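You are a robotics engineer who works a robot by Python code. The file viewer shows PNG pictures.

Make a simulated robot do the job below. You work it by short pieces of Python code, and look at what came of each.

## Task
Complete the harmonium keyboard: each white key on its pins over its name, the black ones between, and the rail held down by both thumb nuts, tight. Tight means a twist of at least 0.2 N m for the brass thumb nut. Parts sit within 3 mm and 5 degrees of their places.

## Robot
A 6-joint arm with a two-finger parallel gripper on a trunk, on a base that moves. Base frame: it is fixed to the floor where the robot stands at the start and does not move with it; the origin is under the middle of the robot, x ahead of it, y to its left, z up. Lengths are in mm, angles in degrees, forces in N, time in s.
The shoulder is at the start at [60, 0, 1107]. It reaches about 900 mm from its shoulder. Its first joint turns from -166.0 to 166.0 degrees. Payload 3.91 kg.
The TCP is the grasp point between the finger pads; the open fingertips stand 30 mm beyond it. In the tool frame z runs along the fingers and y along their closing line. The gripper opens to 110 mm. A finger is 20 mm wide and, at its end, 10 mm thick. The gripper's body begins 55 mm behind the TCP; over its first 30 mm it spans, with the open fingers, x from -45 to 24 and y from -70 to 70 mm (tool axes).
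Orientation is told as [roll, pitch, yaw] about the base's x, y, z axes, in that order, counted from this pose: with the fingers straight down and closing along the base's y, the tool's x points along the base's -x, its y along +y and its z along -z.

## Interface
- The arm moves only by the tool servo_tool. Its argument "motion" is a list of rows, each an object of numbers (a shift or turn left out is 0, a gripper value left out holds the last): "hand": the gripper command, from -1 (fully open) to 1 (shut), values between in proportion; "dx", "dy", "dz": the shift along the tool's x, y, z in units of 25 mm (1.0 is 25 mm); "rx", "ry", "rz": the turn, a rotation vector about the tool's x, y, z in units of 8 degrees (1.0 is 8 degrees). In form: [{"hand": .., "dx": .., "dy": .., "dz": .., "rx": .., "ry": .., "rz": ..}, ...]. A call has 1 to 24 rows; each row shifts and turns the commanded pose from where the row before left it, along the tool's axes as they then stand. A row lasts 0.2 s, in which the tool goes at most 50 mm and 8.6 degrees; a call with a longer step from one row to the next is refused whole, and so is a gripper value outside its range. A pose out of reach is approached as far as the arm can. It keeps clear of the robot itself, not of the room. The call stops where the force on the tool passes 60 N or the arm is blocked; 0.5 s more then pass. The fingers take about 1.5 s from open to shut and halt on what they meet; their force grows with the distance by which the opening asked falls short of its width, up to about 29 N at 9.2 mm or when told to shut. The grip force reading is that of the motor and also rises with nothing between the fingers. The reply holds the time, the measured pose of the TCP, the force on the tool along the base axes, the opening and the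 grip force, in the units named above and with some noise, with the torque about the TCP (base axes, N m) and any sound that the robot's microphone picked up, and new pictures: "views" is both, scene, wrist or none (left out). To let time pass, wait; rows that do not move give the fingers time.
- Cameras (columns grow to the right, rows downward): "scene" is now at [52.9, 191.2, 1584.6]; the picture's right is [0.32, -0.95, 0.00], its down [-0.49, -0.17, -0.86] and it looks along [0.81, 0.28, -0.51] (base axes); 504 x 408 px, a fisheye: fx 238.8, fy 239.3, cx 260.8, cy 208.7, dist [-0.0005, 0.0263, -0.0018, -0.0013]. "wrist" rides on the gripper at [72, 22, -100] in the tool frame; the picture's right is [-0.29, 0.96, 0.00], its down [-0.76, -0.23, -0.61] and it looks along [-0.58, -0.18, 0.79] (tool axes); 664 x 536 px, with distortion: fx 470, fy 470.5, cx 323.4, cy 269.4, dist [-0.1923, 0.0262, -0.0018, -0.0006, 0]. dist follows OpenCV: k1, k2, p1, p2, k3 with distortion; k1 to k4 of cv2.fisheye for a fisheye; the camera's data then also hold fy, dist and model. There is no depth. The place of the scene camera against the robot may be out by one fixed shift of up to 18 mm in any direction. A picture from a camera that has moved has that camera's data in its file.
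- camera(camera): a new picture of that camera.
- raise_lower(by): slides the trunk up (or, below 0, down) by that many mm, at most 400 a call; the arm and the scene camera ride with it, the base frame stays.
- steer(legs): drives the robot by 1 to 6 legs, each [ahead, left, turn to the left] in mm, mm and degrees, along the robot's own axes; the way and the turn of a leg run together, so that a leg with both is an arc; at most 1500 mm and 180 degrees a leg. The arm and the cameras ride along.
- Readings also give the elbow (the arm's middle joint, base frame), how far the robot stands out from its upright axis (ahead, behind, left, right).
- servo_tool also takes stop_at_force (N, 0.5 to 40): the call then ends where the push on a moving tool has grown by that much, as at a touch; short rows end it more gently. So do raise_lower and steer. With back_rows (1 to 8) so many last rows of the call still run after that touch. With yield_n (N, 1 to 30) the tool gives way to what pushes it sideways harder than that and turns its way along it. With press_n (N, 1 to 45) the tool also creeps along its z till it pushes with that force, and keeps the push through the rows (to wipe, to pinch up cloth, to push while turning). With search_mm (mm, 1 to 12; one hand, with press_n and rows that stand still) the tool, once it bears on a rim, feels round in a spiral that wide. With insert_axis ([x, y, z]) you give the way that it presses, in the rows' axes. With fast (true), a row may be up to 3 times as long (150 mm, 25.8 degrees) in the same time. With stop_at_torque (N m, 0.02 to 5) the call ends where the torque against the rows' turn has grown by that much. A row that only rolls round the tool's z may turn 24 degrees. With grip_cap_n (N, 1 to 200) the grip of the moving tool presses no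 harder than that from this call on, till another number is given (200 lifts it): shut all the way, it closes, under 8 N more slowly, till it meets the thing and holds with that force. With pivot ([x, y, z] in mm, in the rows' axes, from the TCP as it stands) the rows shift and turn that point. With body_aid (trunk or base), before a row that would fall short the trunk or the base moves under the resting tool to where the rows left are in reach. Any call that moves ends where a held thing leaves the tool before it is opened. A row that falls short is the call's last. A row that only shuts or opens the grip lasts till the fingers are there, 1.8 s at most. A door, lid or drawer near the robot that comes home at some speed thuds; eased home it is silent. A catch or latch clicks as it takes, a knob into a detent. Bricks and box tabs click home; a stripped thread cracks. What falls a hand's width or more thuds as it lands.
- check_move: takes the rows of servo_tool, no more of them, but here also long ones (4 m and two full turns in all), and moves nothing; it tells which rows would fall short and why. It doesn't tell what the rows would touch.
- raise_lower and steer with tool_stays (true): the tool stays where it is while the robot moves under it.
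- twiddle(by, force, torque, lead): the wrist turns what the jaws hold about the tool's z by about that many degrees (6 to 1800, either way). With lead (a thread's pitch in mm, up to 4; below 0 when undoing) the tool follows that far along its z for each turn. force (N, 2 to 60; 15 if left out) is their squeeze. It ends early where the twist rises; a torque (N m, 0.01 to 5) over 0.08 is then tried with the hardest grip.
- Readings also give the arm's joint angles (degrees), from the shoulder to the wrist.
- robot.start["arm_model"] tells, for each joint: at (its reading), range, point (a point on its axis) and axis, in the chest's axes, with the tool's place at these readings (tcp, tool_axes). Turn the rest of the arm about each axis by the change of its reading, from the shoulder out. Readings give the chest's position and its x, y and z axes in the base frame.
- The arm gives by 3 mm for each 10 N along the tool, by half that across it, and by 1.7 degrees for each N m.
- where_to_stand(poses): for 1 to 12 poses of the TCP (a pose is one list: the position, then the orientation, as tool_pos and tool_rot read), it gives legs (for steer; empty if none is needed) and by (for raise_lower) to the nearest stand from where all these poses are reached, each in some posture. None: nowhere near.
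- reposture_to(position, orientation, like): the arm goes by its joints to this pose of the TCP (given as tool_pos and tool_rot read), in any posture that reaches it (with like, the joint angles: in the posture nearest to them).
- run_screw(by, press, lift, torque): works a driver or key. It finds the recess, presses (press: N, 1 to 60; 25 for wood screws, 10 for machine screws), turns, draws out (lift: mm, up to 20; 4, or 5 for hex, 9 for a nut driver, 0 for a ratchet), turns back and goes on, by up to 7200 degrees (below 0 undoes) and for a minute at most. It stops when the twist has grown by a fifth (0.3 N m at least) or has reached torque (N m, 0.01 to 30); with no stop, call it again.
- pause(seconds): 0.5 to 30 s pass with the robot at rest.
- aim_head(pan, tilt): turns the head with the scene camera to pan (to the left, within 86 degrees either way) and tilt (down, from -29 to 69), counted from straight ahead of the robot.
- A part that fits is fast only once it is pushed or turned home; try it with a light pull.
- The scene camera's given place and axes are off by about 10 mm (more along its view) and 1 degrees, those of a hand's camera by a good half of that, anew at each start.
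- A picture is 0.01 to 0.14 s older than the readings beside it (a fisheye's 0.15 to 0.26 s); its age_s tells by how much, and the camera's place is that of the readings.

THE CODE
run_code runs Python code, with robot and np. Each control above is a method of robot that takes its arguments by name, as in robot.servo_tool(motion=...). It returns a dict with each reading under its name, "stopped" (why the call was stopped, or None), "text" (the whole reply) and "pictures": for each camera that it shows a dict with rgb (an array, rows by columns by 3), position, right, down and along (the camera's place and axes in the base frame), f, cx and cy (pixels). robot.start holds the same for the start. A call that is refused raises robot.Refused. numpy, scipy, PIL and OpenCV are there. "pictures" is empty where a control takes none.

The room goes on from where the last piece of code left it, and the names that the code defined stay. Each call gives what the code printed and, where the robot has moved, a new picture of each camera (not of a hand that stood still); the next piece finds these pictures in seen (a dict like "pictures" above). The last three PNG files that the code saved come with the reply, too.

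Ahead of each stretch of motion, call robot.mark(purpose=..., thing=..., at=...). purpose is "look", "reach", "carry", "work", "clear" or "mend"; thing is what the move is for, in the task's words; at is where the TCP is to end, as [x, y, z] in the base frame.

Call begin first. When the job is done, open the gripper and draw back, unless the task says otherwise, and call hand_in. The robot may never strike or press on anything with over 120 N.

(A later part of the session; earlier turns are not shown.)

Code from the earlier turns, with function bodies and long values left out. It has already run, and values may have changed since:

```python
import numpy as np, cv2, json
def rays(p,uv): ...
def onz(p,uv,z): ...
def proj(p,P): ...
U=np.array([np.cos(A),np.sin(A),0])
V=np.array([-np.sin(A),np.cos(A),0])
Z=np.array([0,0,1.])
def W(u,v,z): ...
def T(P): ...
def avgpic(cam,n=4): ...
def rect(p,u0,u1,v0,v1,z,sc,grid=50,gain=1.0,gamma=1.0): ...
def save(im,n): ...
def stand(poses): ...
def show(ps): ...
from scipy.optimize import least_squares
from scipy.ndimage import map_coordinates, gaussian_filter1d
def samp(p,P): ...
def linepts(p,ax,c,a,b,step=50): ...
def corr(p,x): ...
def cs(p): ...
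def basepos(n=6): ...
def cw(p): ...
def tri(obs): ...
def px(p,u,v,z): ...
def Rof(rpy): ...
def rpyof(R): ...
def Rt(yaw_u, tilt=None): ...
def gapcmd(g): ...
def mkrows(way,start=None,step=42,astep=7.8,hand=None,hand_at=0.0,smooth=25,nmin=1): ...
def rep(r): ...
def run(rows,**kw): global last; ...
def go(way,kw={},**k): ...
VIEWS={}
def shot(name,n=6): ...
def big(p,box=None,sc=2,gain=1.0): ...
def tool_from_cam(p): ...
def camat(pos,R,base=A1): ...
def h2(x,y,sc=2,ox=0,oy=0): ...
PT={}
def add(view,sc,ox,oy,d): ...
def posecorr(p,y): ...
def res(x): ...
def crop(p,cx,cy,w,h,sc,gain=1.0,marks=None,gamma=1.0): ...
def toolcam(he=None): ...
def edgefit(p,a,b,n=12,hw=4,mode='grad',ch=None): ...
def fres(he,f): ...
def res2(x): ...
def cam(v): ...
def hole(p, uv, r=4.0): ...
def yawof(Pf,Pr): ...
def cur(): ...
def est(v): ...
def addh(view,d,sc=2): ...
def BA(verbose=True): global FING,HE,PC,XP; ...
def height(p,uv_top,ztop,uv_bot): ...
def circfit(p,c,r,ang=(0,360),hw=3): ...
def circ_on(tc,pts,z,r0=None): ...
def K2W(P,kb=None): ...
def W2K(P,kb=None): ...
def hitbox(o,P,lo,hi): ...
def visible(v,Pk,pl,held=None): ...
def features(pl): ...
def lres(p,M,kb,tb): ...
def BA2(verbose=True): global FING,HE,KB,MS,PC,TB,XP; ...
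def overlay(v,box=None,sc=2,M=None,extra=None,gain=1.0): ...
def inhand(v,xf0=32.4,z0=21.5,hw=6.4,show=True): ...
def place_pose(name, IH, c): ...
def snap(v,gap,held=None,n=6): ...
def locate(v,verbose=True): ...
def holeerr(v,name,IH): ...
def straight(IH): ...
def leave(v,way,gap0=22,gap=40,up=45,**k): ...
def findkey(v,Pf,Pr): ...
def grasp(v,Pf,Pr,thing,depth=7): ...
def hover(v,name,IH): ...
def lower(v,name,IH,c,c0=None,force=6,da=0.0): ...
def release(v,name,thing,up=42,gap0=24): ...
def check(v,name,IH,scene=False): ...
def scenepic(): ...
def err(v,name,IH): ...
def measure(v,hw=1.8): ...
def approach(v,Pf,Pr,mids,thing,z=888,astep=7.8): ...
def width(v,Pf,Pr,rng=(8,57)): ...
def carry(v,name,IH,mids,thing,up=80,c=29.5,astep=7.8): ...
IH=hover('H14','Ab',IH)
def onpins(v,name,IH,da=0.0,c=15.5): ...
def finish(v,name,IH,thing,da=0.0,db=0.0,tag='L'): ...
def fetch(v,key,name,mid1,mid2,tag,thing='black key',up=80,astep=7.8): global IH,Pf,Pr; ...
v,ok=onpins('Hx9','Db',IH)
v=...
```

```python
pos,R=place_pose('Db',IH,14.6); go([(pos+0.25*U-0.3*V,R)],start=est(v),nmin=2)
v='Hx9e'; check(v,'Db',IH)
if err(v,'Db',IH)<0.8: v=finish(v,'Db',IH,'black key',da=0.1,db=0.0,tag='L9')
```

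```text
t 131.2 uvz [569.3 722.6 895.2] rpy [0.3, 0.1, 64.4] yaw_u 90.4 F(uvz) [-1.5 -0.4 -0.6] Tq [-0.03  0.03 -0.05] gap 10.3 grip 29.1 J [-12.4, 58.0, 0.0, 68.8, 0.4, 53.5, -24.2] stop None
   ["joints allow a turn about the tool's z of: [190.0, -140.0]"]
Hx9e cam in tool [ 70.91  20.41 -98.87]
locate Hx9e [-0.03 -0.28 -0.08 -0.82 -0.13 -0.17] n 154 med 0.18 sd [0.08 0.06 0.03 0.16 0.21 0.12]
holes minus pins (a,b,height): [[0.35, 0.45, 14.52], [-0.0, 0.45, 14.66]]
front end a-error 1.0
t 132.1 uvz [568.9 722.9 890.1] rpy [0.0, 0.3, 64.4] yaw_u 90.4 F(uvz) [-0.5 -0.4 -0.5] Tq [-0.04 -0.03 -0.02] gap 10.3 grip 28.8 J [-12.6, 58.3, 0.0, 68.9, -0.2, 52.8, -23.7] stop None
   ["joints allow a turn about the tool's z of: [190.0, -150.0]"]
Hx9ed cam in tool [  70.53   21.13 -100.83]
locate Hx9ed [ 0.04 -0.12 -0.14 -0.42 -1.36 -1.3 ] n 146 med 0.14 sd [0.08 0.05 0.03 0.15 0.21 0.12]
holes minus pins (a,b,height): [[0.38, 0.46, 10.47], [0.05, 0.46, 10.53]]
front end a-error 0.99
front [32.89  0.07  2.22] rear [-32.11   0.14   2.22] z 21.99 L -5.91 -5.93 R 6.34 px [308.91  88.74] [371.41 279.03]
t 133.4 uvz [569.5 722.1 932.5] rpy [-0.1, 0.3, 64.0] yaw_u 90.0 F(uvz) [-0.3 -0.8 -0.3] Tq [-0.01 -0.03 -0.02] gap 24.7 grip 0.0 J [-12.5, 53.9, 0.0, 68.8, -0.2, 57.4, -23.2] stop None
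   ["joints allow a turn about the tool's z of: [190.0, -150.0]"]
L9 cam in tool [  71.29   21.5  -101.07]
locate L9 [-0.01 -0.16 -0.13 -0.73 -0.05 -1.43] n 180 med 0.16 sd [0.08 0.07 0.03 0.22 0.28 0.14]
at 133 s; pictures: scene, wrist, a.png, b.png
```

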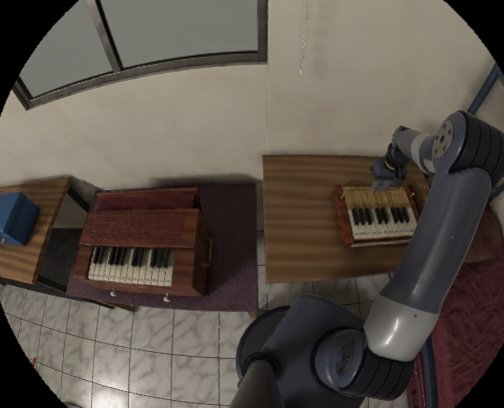

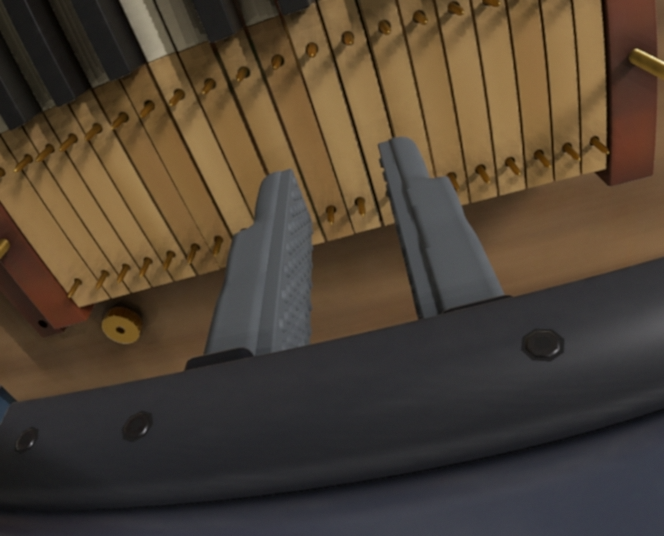

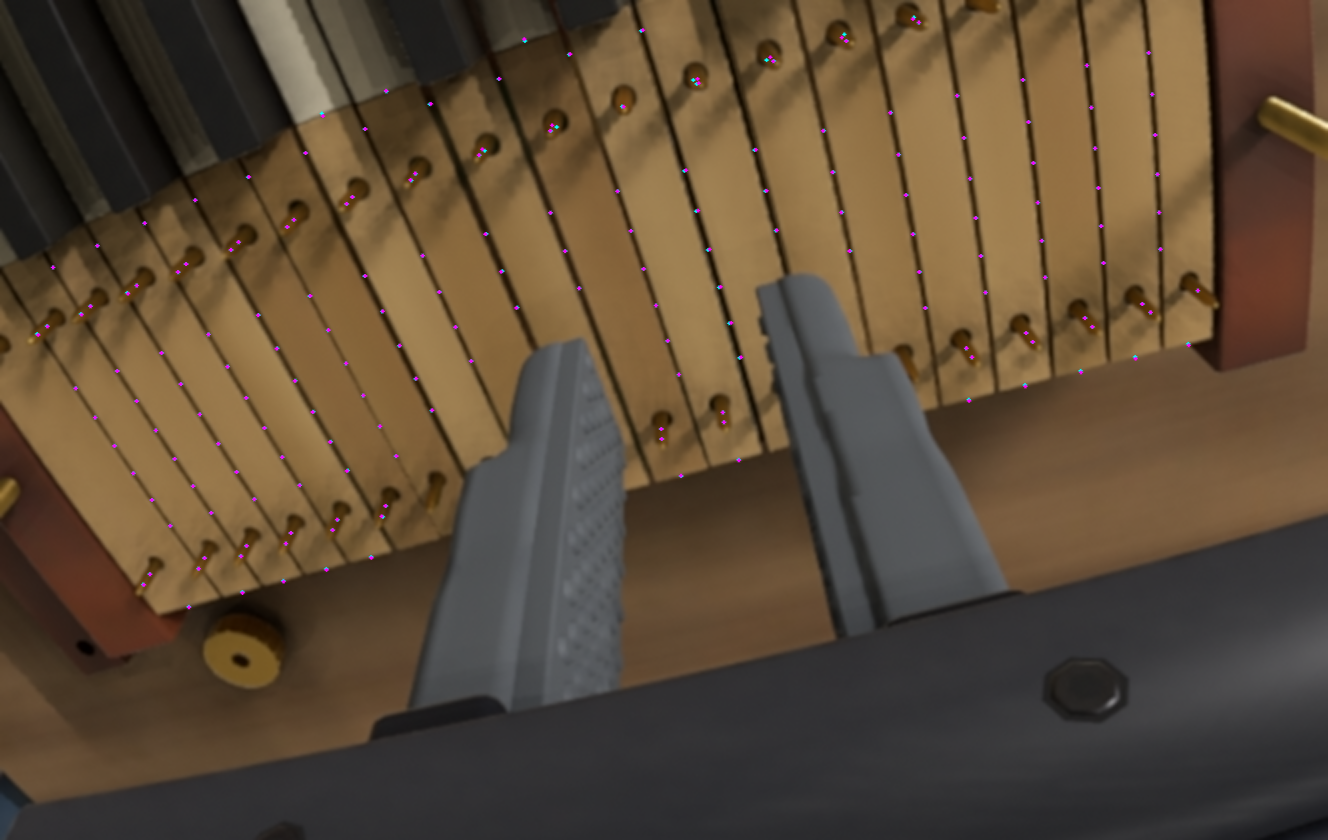

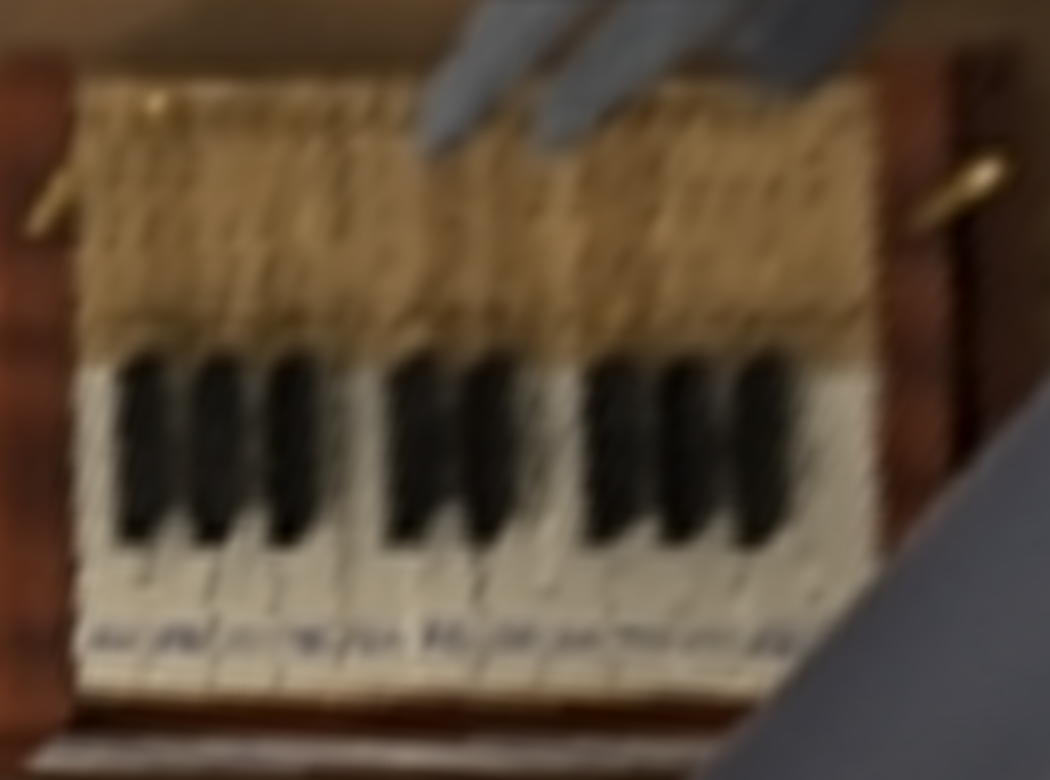

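```python
def studfit(views,a0,b0):
    obs=[]
    x=np.array([a0,b0,2.5])
    for it in range(2):
        obs=[]
        for v in views:
            p=cam(v); img=VIEWS[v]['rgb']; f=img[...,1]/(img.sum(2)+10)*1.0-img[...,2]/(img.sum(2)+10)
            for c in np.arange(6,26,2.5):
                X=K2W([x[0],x[1],c])[0]; d=X-p['position']; n=np.cross(Z,d); n/=np.linalg.norm(n)
                for sg in(1,-1):
                    ts=np.arange(x[2]-1.6,x[2]+1.6,0.03); q=proj(p,X+sg*ts[:,None]*n)
                    if q[:,0].min()<3 or q[:,0].max()>660: continue
                    pr=map_coordinates(f,[q[:,1],q[:,0]],order=1); g=-gaussian_filter1d(pr,8,order=1); k=g.argmax()
                    if 5<k<len(ts)-5: obs.append((p,rays(p,q[k])[0],sg))
        def res(x):
            X=K2W([x[0],x[1],0])[0]; r=[]
            for p,d,sg in obs:
                n=np.cross(Z,d); n/=np.linalg.norm(n); r.append((p['position']-X)@n-sg*x[2])
            return np.array(r)
        o=least_squares(res,x,loss='soft_l1',f_scale=0.15); x=o.x
    print(x.round(2),len(obs),np.median(np.abs(o.fun)).round(2),(0.2*np.sqrt(np.diag(np.linalg.inv(o.jac.T@o.jac)))).round(2)); return x
SR=studfit(['H8','L3','H11','L4','H12','L5','H14','L6','L7','L8','Hx7'],275,152)
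SLf=studfit(['H4','L2','L9','H5'],-11,152)
ims=[]
for v,S in(('L6',SR),('H8',SR),('L2',SLf),('H14bcd',SR)):
    mk=proj(cam(v),K2W([(S[0],S[1],c) for c in(0,5,10,15,20,25,30,35)])); ims.append(crop(VIEWS[v],*mk.mean(0),80,80,8,1.3,mk))
save(np.vstack([np.hstack(ims[:2]),np.hstack(ims[2:])]),'a.png')
ims=[crop(VIEWS[v],x,y,70,70,6.5,1.6) for v,x,y in(('H8',160,340),('H1',130,347),('L3',168,314),('W2',296,220),('W1',322,313),('H12',215,327))]
save(np.vstack([np.hstack(ims[:3]),np.hstack(ims[3:])]),'b.png')
```

```text
[277.09 152.13   3.61] 176 0.11 [0.24 0.13 0.02]
[-15.45 154.42   2.73] 29 0.03 [1.64 1.08 0.06]
at 133 s; pictures: a.png, b.png
```

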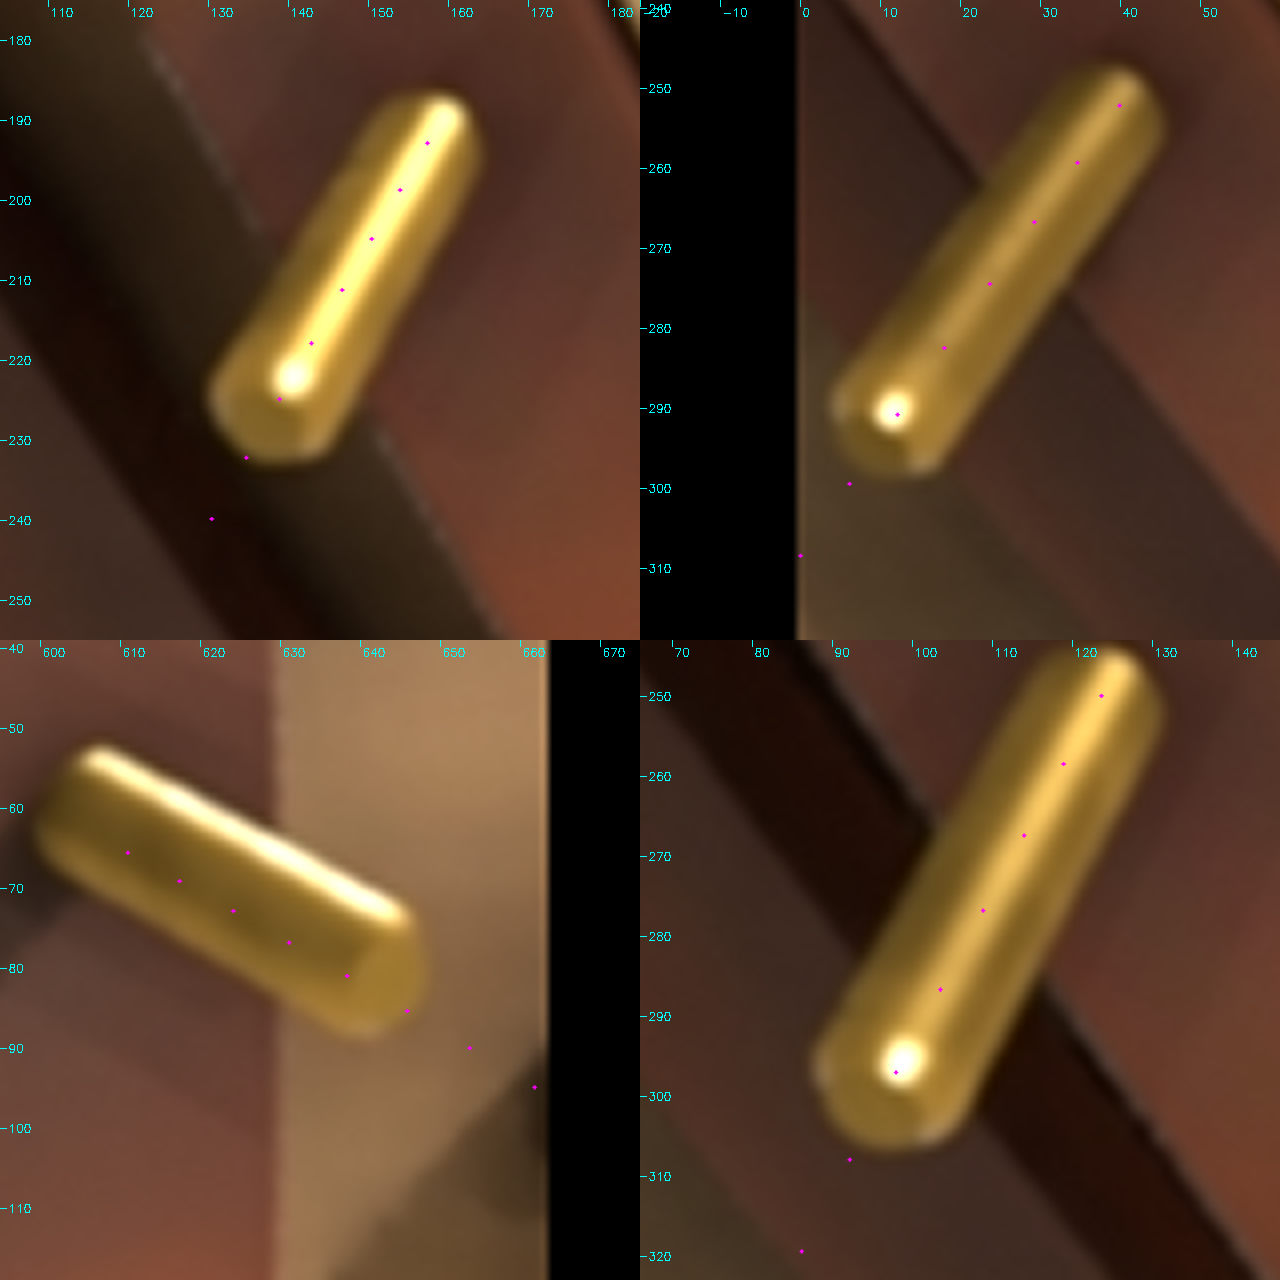

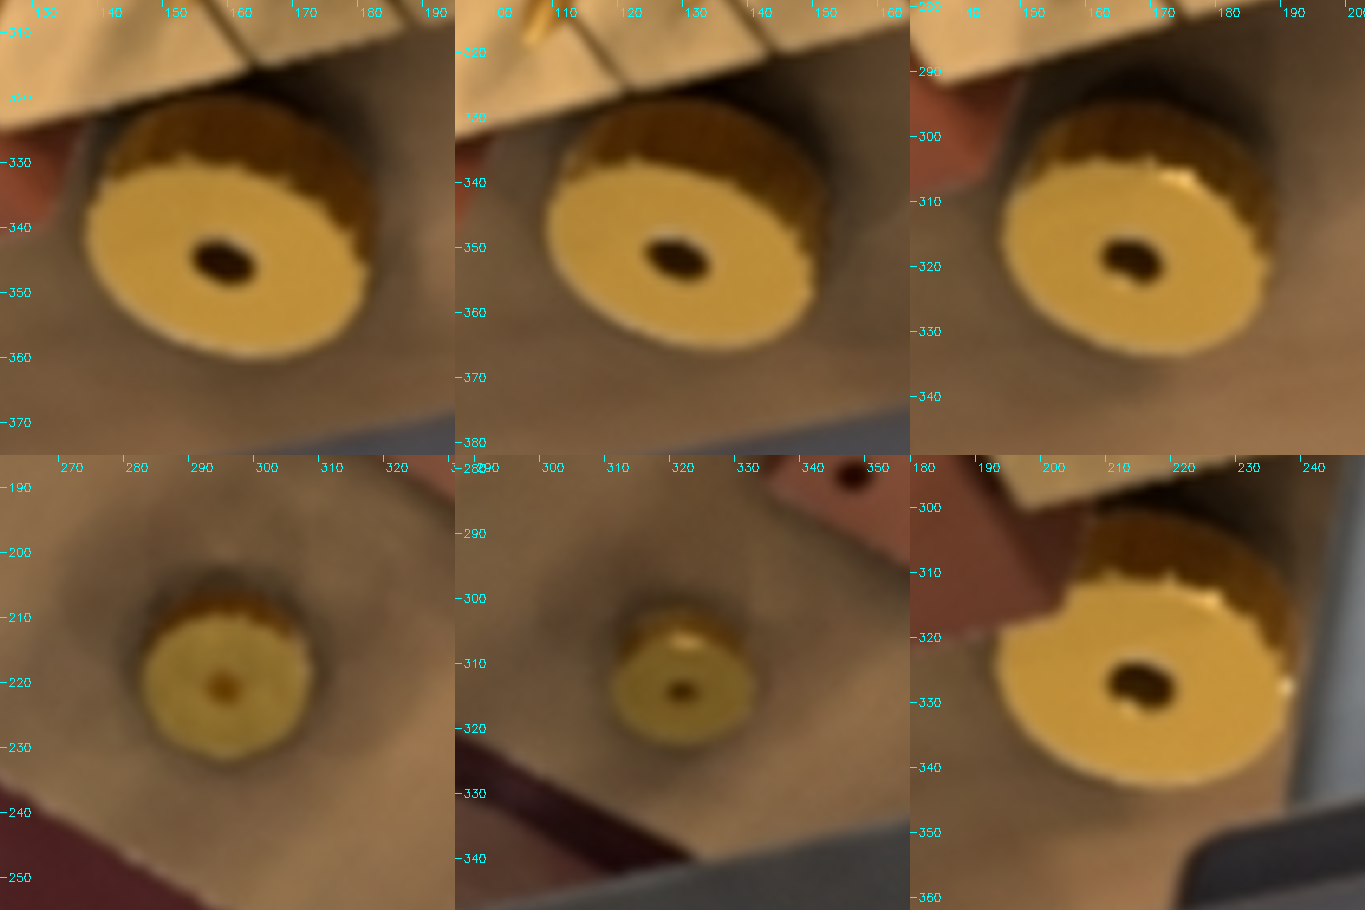

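```python
def trih(d,r=5):
    o_=[(cam(v),hole(VIEWS[v],uv,r)[0]) for v,uv in d.items()]; P,e=tri(o_); print(T(P).round(2),e); return P
N2=trih(dict(H8=(159.5,345.5),H1=(129.2,352),L3=(167.2,319.2),H12=(215.5,327.5),L4=h2(373,629),L8=h2(302,645),L9=h2(241,660),Hx9=h2(215,717),H4=h2(175,714)),7)
R2=trih(dict(H8=h2(141,677),L3=h2(165,627),L4=h2(199,617),H12=h2(239,642),L5=h2(254,603),L6=h2(294,601),H14=h2(270,635),L7=h2(229,617),A1=h2(333,704)),7)
print({k:T(XP[k]).round(1) for k in('railh1','nut1')},np.linalg.norm(R2-XP['railh1']))
save(np.hstack([rect(cam('L6'),740,860,740,840,R2[2],5,grid=10,gain=2.0),rect(cam('H8'),690,780,770,870,N2[2],5,grid=10,gain=1.5)]),'a.png')
save(np.hstack([rect(cam('W2'),770,910,480,700,XP['railh1'][2],4,grid=10,gain=1.5),rect(cam('P6'),740,900,560,780,R2[2],4,grid=10,gain=1.5)]),'b.png')
mk=np.vstack([proj(cam('L2'),K2W([(-13,152,c) for c in(-2,0,10,20,25,27)]))]); save(crop(VIEWS['L2'],625,70,70,60,10,1.3,mk),'c.png')
```

```text
[752.2  825.06 813.33] [np.float64(0.22), np.float64(0.33), np.float64(0.13), np.float64(0.63), np.float64(0.39), np.float64(0.18), np.float64(0.26), np.float64(0.21), np.float64(0.38)]
[807.87 804.28 812.35] [np.float64(0.22), np.float64(0.12), np.float64(0.71), np.float64(0.45), np.float64(0.12), np.float64(0.1), np.float64(1.01), np.float64(0.55), np.float64(0.29)]
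{'railh1': array([817.4, 514.9, 814.2]), 'nut1': array([876.6, 521.3, 814.4])} 289.53920281105013
at 133 s; pictures: a.png, b.png, c.png
```

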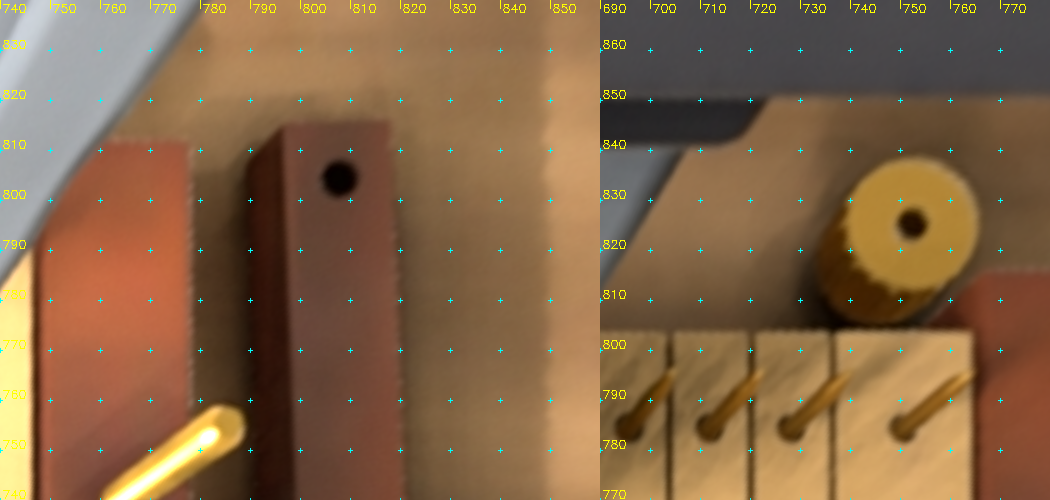

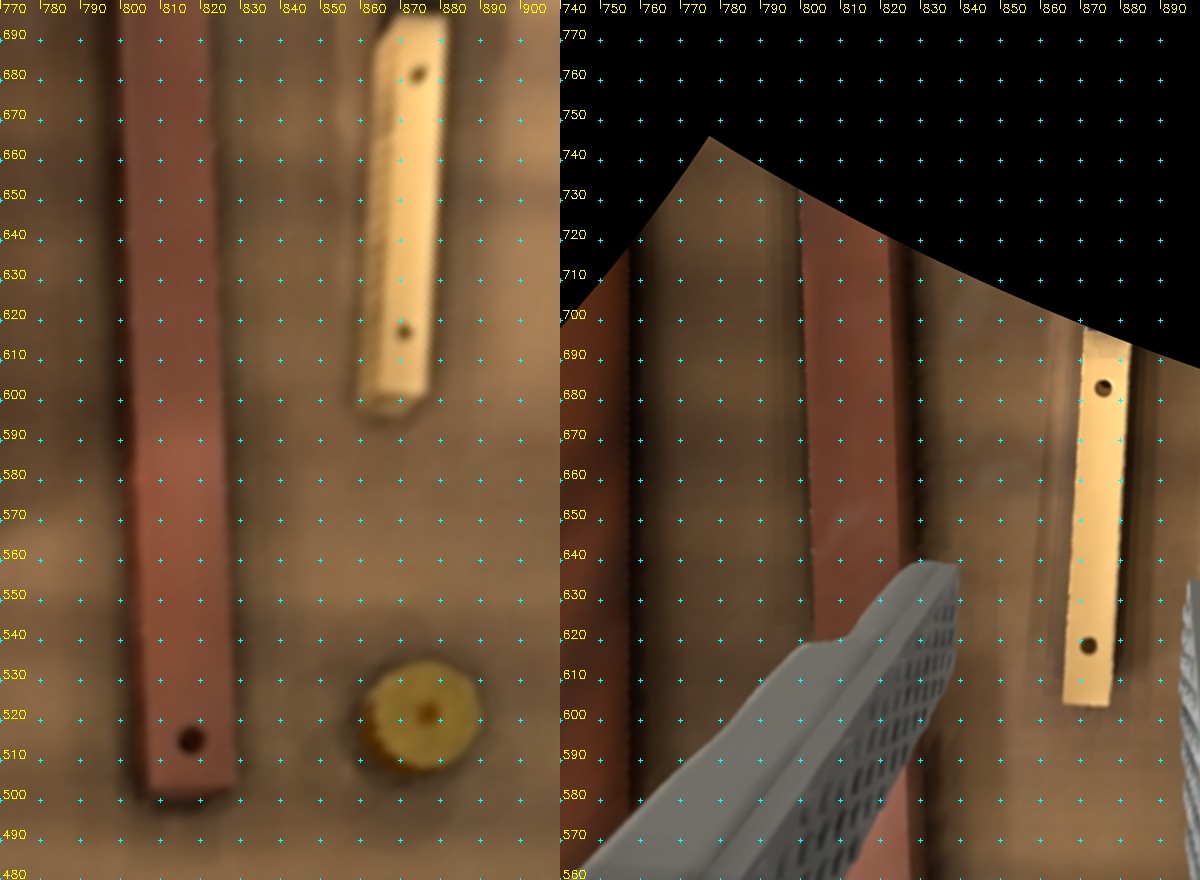

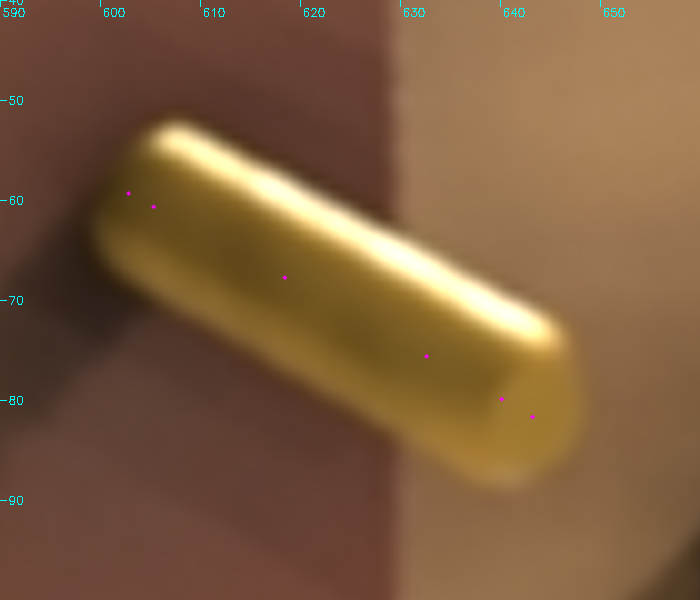

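```python
R1=XP['railh1'].copy(); R1[2]=812.6
R1=onz(cam('W2'),PT['railh1']['W2'],812.6)[0]*0.5+onz(cam('W1'),PT['railh1']['W1'],812.6)[0]*0.5
print(T(R1),np.linalg.norm(R1-R2),yawof(R1,R2))
dR=(R2-R1)/np.linalg.norm(R2-R1); RC=R2-145*dR; yR=yawof(R1,R2); print(T(RC))
tg=RC.copy(); tg[2]=948
rows=mkrows([(tg,Rt(yR))],start=est('L9'),hand=gapcmd(46),hand_at=0.2); print(robot.check_move(motion=rows)['text'])
robot.mark(purpose="reach",thing="rail",at=[RC[0],RC[1],834])
run(rows+[{}])
snap('PR',46); locate('PR'); save(overlay('PR',None,2,MS['PR'],proj(cam('PR'),[R2,RC])),'a.png')
```

```text
[818.2075868  515.64308093 812.6       ] 288.81903549024753 92.05039558580182
[813.06195702 659.36998195 812.47595674]
every row is in reach
t 135.4 uvz [811.7 662.  948.1] rpy [0.3, 0.0, 66.4] yaw_u 92.4 F(uvz) [-0.6 -0.6 -0.3] Tq [-0.01  0.04  0.03] gap 45.8 grip 0.0 J [10.5, 66.2, 0.0, 40.8, 0.2, 73.2, -48.9] stop None
   ["joints allow a turn about the tool's z of: [220.0, -120.0]"]
PR cam in tool [  71.77   18.93 -100.8 ]
locate PR [-0.03  0.02 -0.02 -1.9   0.17 -0.65] n 33 med 0.09 sd [0.11 0.12 0.1  0.5  0.54 0.78]
at 135 s; pictures: scene, wrist, a.png
```

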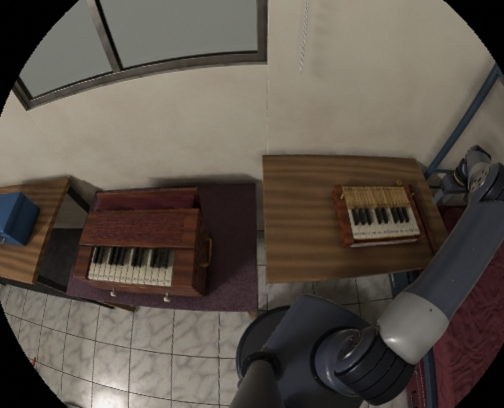

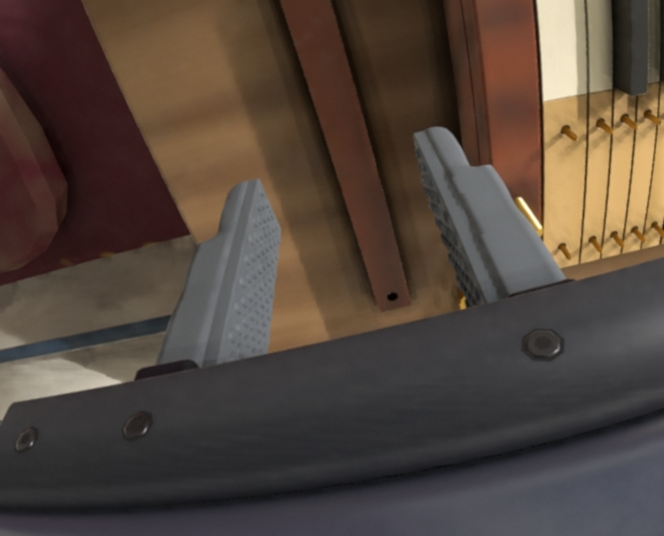

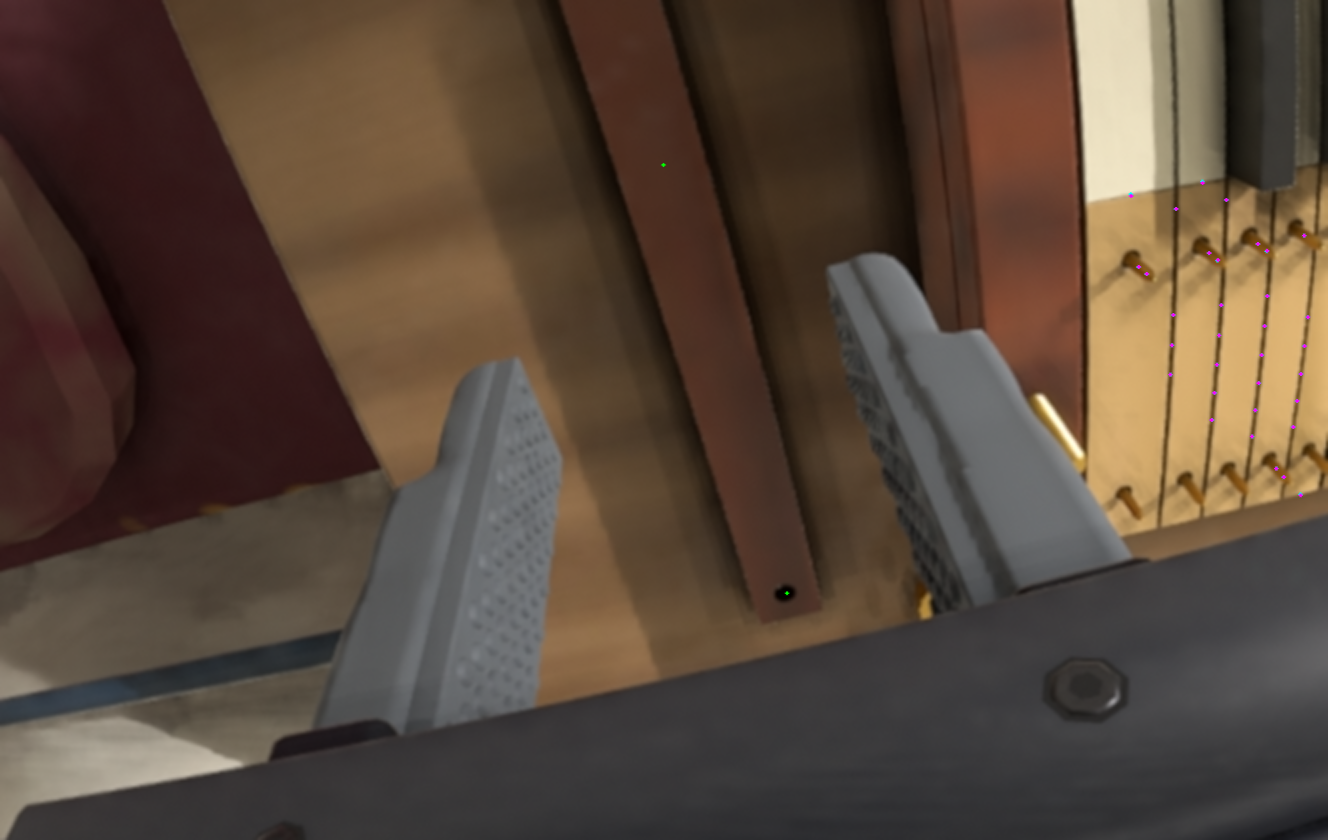

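```python
RC=W(813.0,659.7,812.4)
print(width('PR',RC-30*dR,RC+35*dR,(0,140)) if False else '')
def edges_line(v,P0,d,rng,hw,z,h=3.0):
    p=cam(v); n=np.cross(Z,d); out=[]
    for sg in(1,-1):
        E_=[]
        for t in np.arange(rng[0],rng[1],10):
            a,b=proj(p,[P0+d*t+n*sg*hw,P0+d*(t+10)+n*sg*hw]); E_.append(onz(p,edgefit(VIEWS[v],a,b,n=3,hw=h),z))
        E_=np.vstack(E_)-P0; out.append(np.polyfit(E_@d,E_@n,1))
    return np.array(out)
e=edges_line('PR',RC,dR,(-30,150),11,812.4); print(e, np.degrees(e[:,0]))
tg=RC.copy(); tg[2]=834.4
yR2=yR+np.degrees(e[:,0]).mean(); tg+=np.cross(Z,dR)*e[:,1].mean()
robot.mark(purpose="reach",thing="rail",at=tg.tolist())
run(mkrows([(tg,Rt(yR2))],start=est('PR'),step=28,hand=gapcmd(38))+[{},{'hand':1}])
snap('GR',22); a,b=est('GR'); print(T(tg),T(a),rpyof(b))
save(np.hstack([rect(cam('PR'),760,900,600,740,798.4,4.5,grid=20,gain=1.5),rect(cam('GR'),760,900,600,740,798.4,4.5,grid=20,gain=1.5)]),'a.png')
```

```text
[[-3.31719383e-05  1.04680400e+01]
 [ 4.98766923e-05 -1.17632901e+01]] [-0.00190061  0.00285772]
t 137.8 uvz [814.6 657.6 833.1] rpy [-0.1, 0.4, 66.0] yaw_u 92.0 F(uvz) [ 0.4  0.2 -0.2] Tq [-0.04  0.    0.02] gap 20.9 grip 29.3 J [10.7, 76.8, 0.0, 40.1, -0.3, 63.1, -48.4] stop None
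   ['mean force: [0.16, -0.04, 0.13]', "joints allow a turn about the tool's z of: [220.0, -120.0]"]
GR cam in tool [  70.94   20.88 -101.34]
[813.64721016 659.72317105 834.4       ] [815.64054404 659.29363784 834.84212232] [-3.40798502e-02  5.65236829e-02  6.58878293e+01]
at 138 s; pictures: scene, wrist, a.png
```

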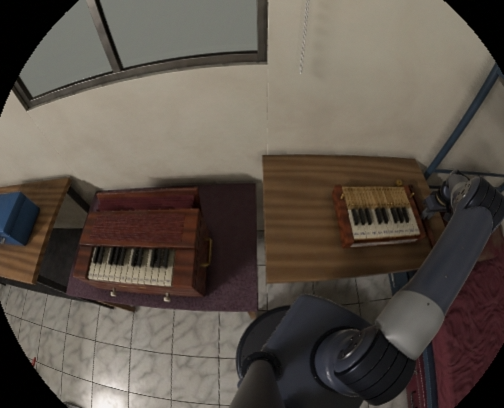

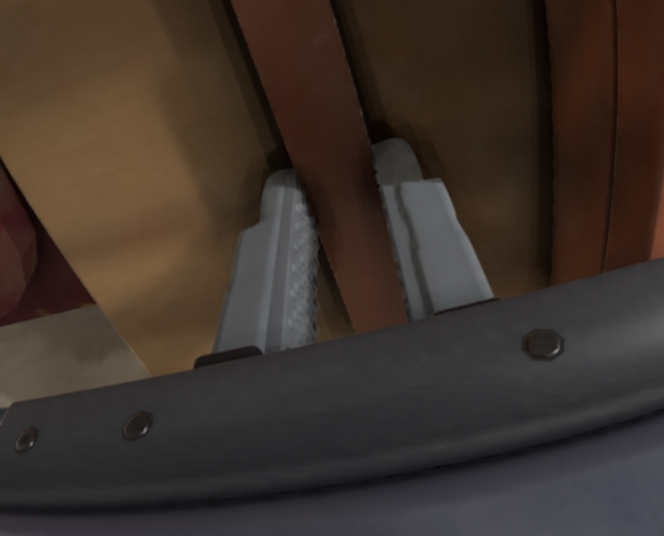

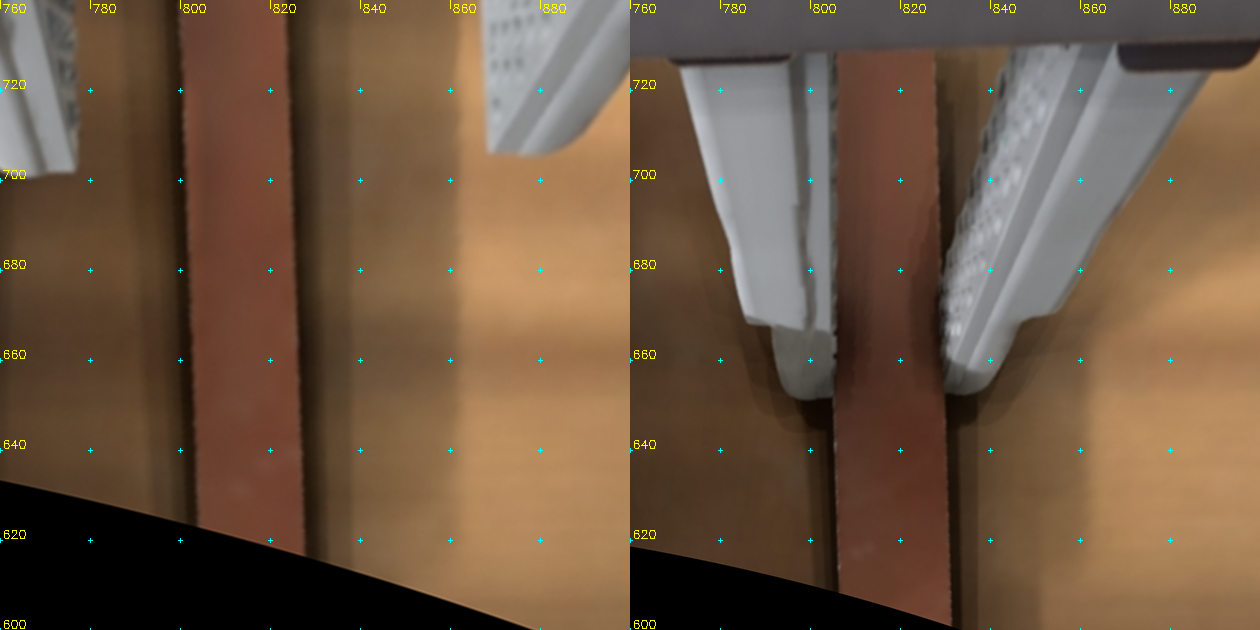

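```python
from scipy.ndimage import gaussian_filter
def rectf(p,u0,u1,v0,v1,z,sc):
    uu,vv=np.meshgrid(np.arange(u0,u1,1/sc),np.arange(v1,v0,-1/sc))
    q=proj(p,uu.reshape(-1,1)*U+vv.reshape(-1,1)*V+Z*z).astype(np.float32).reshape(uu.shape+(2,))
    return cv2.remap(p['rgb'].astype(np.float32),q[...,0],q[...,1],cv2.INTER_LINEAR)
g16=avgpic('wrist',24); VIEWS['GR']['rgb']=g16['rgb']
def hp(im,s1,s2):
    g=np.log(im.mean(2)+3); return gaussian_filter(g,s1)-gaussian_filter(g,s2)
ims=[]
for v in('PR','P6','GR'):
    ims.append(np.clip(128+hp(rectf(cam(v),845,900,610,720,798.4,5),3,25)*3500,0,255))
for v in('PR','P6','GR'):
    ims.append(np.clip(128+hp(rectf(cam(v),798,832,610,720,812.4,5),3,15)*3500,0,255))
save(cv2.resize(np.hstack(ims),None,fx=1.1,fy=1.6),'a.png')
pr={v:np.log(rectf(cam(v),868,896,625,715,798.4,10).mean(2)).mean(1) for v in('PR','P6','GR')}
for s2 in(40,80):
  d={k:gaussian_filter1d(x,8)-gaussian_filter1d(x,s2) for k,x in pr.items()}
  for a_,b_ in(('PR','GR'),('P6','GR'),('PR','P6')):
    sl=slice(330,820) if 'P6' in(a_,b_) else slice(120,820)
    cs_=[np.corrcoef(d[a_][sl],np.roll(d[b_],k)[sl])[0,1] for k in range(-40,41)]; print(s2,a_,b_,'second is further by',(np.argmax(cs_)-40)/10,np.max(cs_).round(2))
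```

```text
code66:16: RuntimeWarning: divide by zero encountered in log
  pr={v:np.log(rectf(cam(v),868,896,625,715,798.4,10).mean(2)).mean(1) for v in('PR','P6','GR')}
code66:18: RuntimeWarning: invalid value encountered in subtract
  d={k:gaussian_filter1d(x,8)-gaussian_filter1d(x,s2) for k,x in pr.items()}
40 PR GR second is further by 0.5 0.9
numpy/lib/_function_base_impl.py:2908: RuntimeWarning: invalid value encountered in subtract
  X -= avg[:, None]
numpy/lib/_function_base_impl.py:2913: RuntimeWarning: invalid value encountered in dot
  c = dot(X, X_T.conj())
40 P6 GR second is further by -4.0 nan
40 PR P6 second is further by -4.0 nan
80 PR GR second is further by -0.5 0.9
80 P6 GR second is further by -4.0 nan
80 PR P6 second is further by -4.0 nan
at 138 s; pictures: a.png
```

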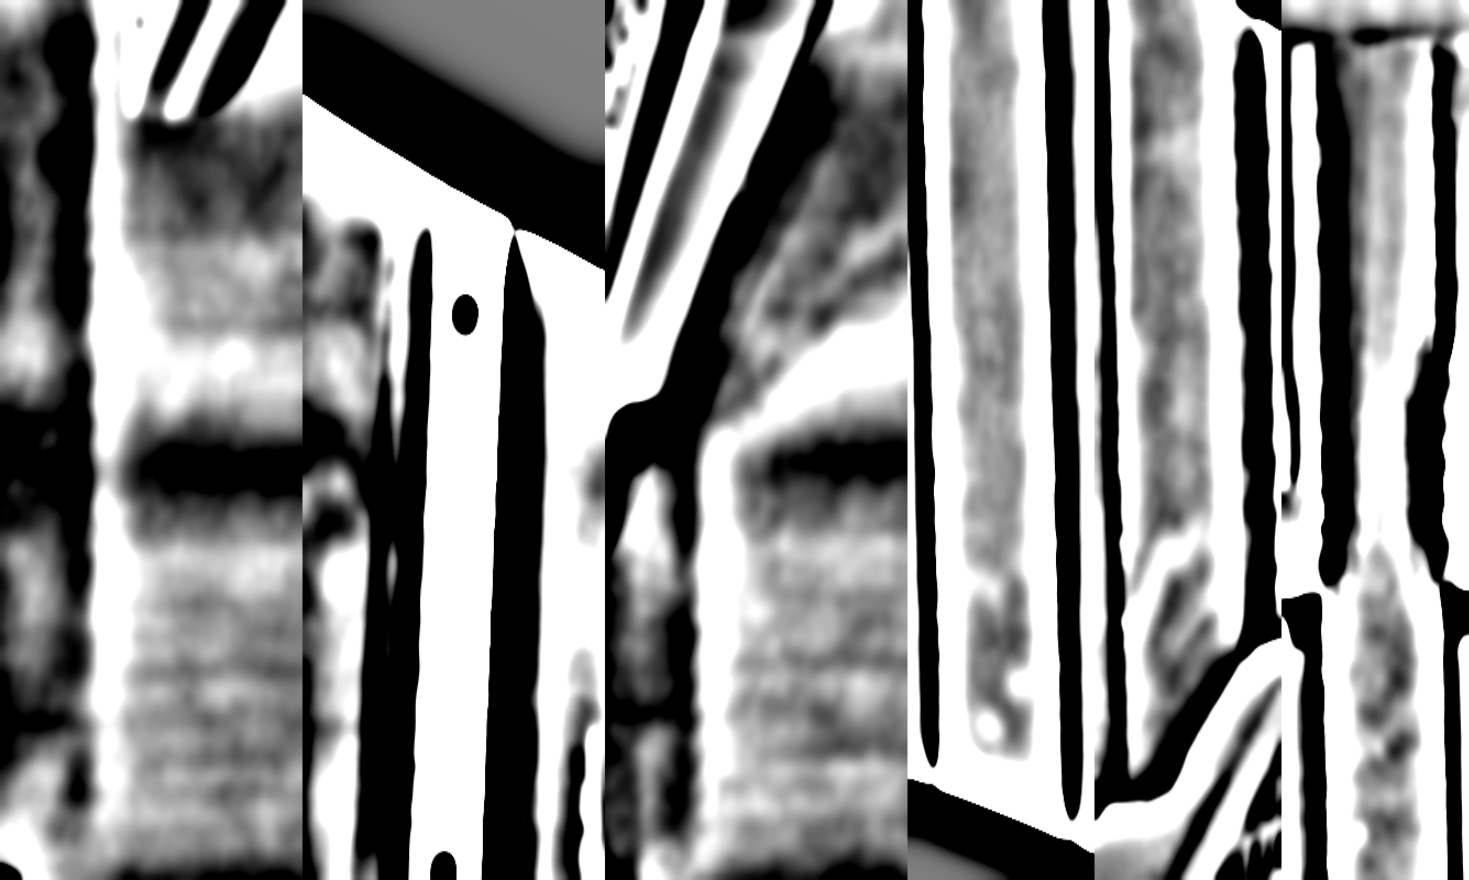

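```python
def railin(v,z=22.2):
    tc=toolcam(); p=VIEWS[v]; out=[]
    for sg,rng in((1,[(18,55)]),(-1,[(18,55),(-52,-22)])):
        E_=[]
        for r0,r1 in rng:
            for t in np.arange(r0,r1-4,5):
                a,b=proj(tc,[[t,sg*11,z],[t+5,sg*11,z]]); E_.append(onz(tc,edgefit(p,a,b,n=2,hw=4),z))
        E_=np.vstack(E_); o=least_squares(lambda k:E_[:,0]*k[0]+k[1]-E_[:,1],[0,sg*11],loss='soft_l1',f_scale=0.05); out.append((o.x,np.median(E_[E_[:,0]>0,1]),np.median(np.abs(o.fun))))
    print([(np.degrees(x[0]).round(2),x[1].round(2),m.round(2),e.round(2)) for x,m,e in out]); return out
o_=railin('GR')
IR=(np.array([145-1.05,0.05,22.2]),np.array([-145-1.05,0.0,22.2]))
STL,STR=np.array([-13.0,152.1]),np.array([277.0,152.1])
def rail_pose(c):
    A_,B_=K2W([(*STL,c),(*STR,c)]); hf,hr=IR
    R=Rt(yawof(A_,B_)+np.degrees(np.arctan2(hf[1]-hr[1],290)))
    pos=(A_+B_)/2-R@((hf+hr)/2); print('residual',np.linalg.norm(pos+R@hf-A_).round(3)); return pos,R
pos,R=rail_pose(46); p,R_=est('GR'); p=p-0.7*V-1.5*U
way=[(p+[0,0,85],R_),(W(790,668,952),Rt(85)),(pos+[0,0,28],R),(pos,R)]
rows=mkrows(way,start=(p,R_),step=34,smooth=20)+[{},{}]
t=robot.check_move(motion=rows)['text']; print(len(rows),t); assert 'every row' in t
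robot.mark(purpose="carry",thing="rail",at=rail_pose(15)[0].tolist())
run(rows)
HR=([-160,-12.5,21],[160,12.5,38])
def railerr(v):
    tp,tR=est(v); H=W2K([tp+tR@IR[0],tp+tR@IR[1]])-[[*STL,0],[*STR,0]]; print('holes minus studs',H.round(2).tolist()); return H
snap('HR1',22,HR); locate('HR1'); railin('HR1'); railerr('HR1'); save(overlay('HR1',None,2,MS['HR1']),'a.png'); scenepic()
```

```text
[(np.float64(-0.06), np.float64(11.26), np.float64(11.23), np.float64(0.03)), (np.float64(0.21), np.float64(-11.22), np.float64(-11.08), np.float64(0.02))]
residual 0.0
19 every row is in reach
residual 0.0
t 141.8 uvz [593.7 725.2 923.9] rpy [-0.1, -0.1, -26.0] yaw_u 0.0 F(uvz) [ 0.8 -0.4 -1. ] Tq [0.   0.04 0.04] gap 20.9 grip 29.3 J [-10.3, 56.2, 0.0, 65.9, -0.1, 57.9, 64.6] stop None
   ['mean force: [0.25, 0.07, -0.64]', "joints allow a turn about the tool's z of: [100.0, -230.0]"]
HR1 cam in tool [ 70.33  20.74 -99.86]
locate HR1 [-0.29 -0.02  0.04 -0.38  1.71 -0.5 ] n 44 med 0.4 sd [0.12 0.11 0.07 0.33 0.34 0.38]
[(np.float64(0.15), np.float64(10.83), np.float64(10.9), np.float64(0.02)), (np.float64(0.1), np.float64(-10.93), np.float64(-10.87), np.float64(0.02))]
holes minus studs [[1.45, 2.49, 43.04], [1.45, 1.89, 44.7]]
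at 142 s; pictures: scene, wrist, a.png, b.png
```

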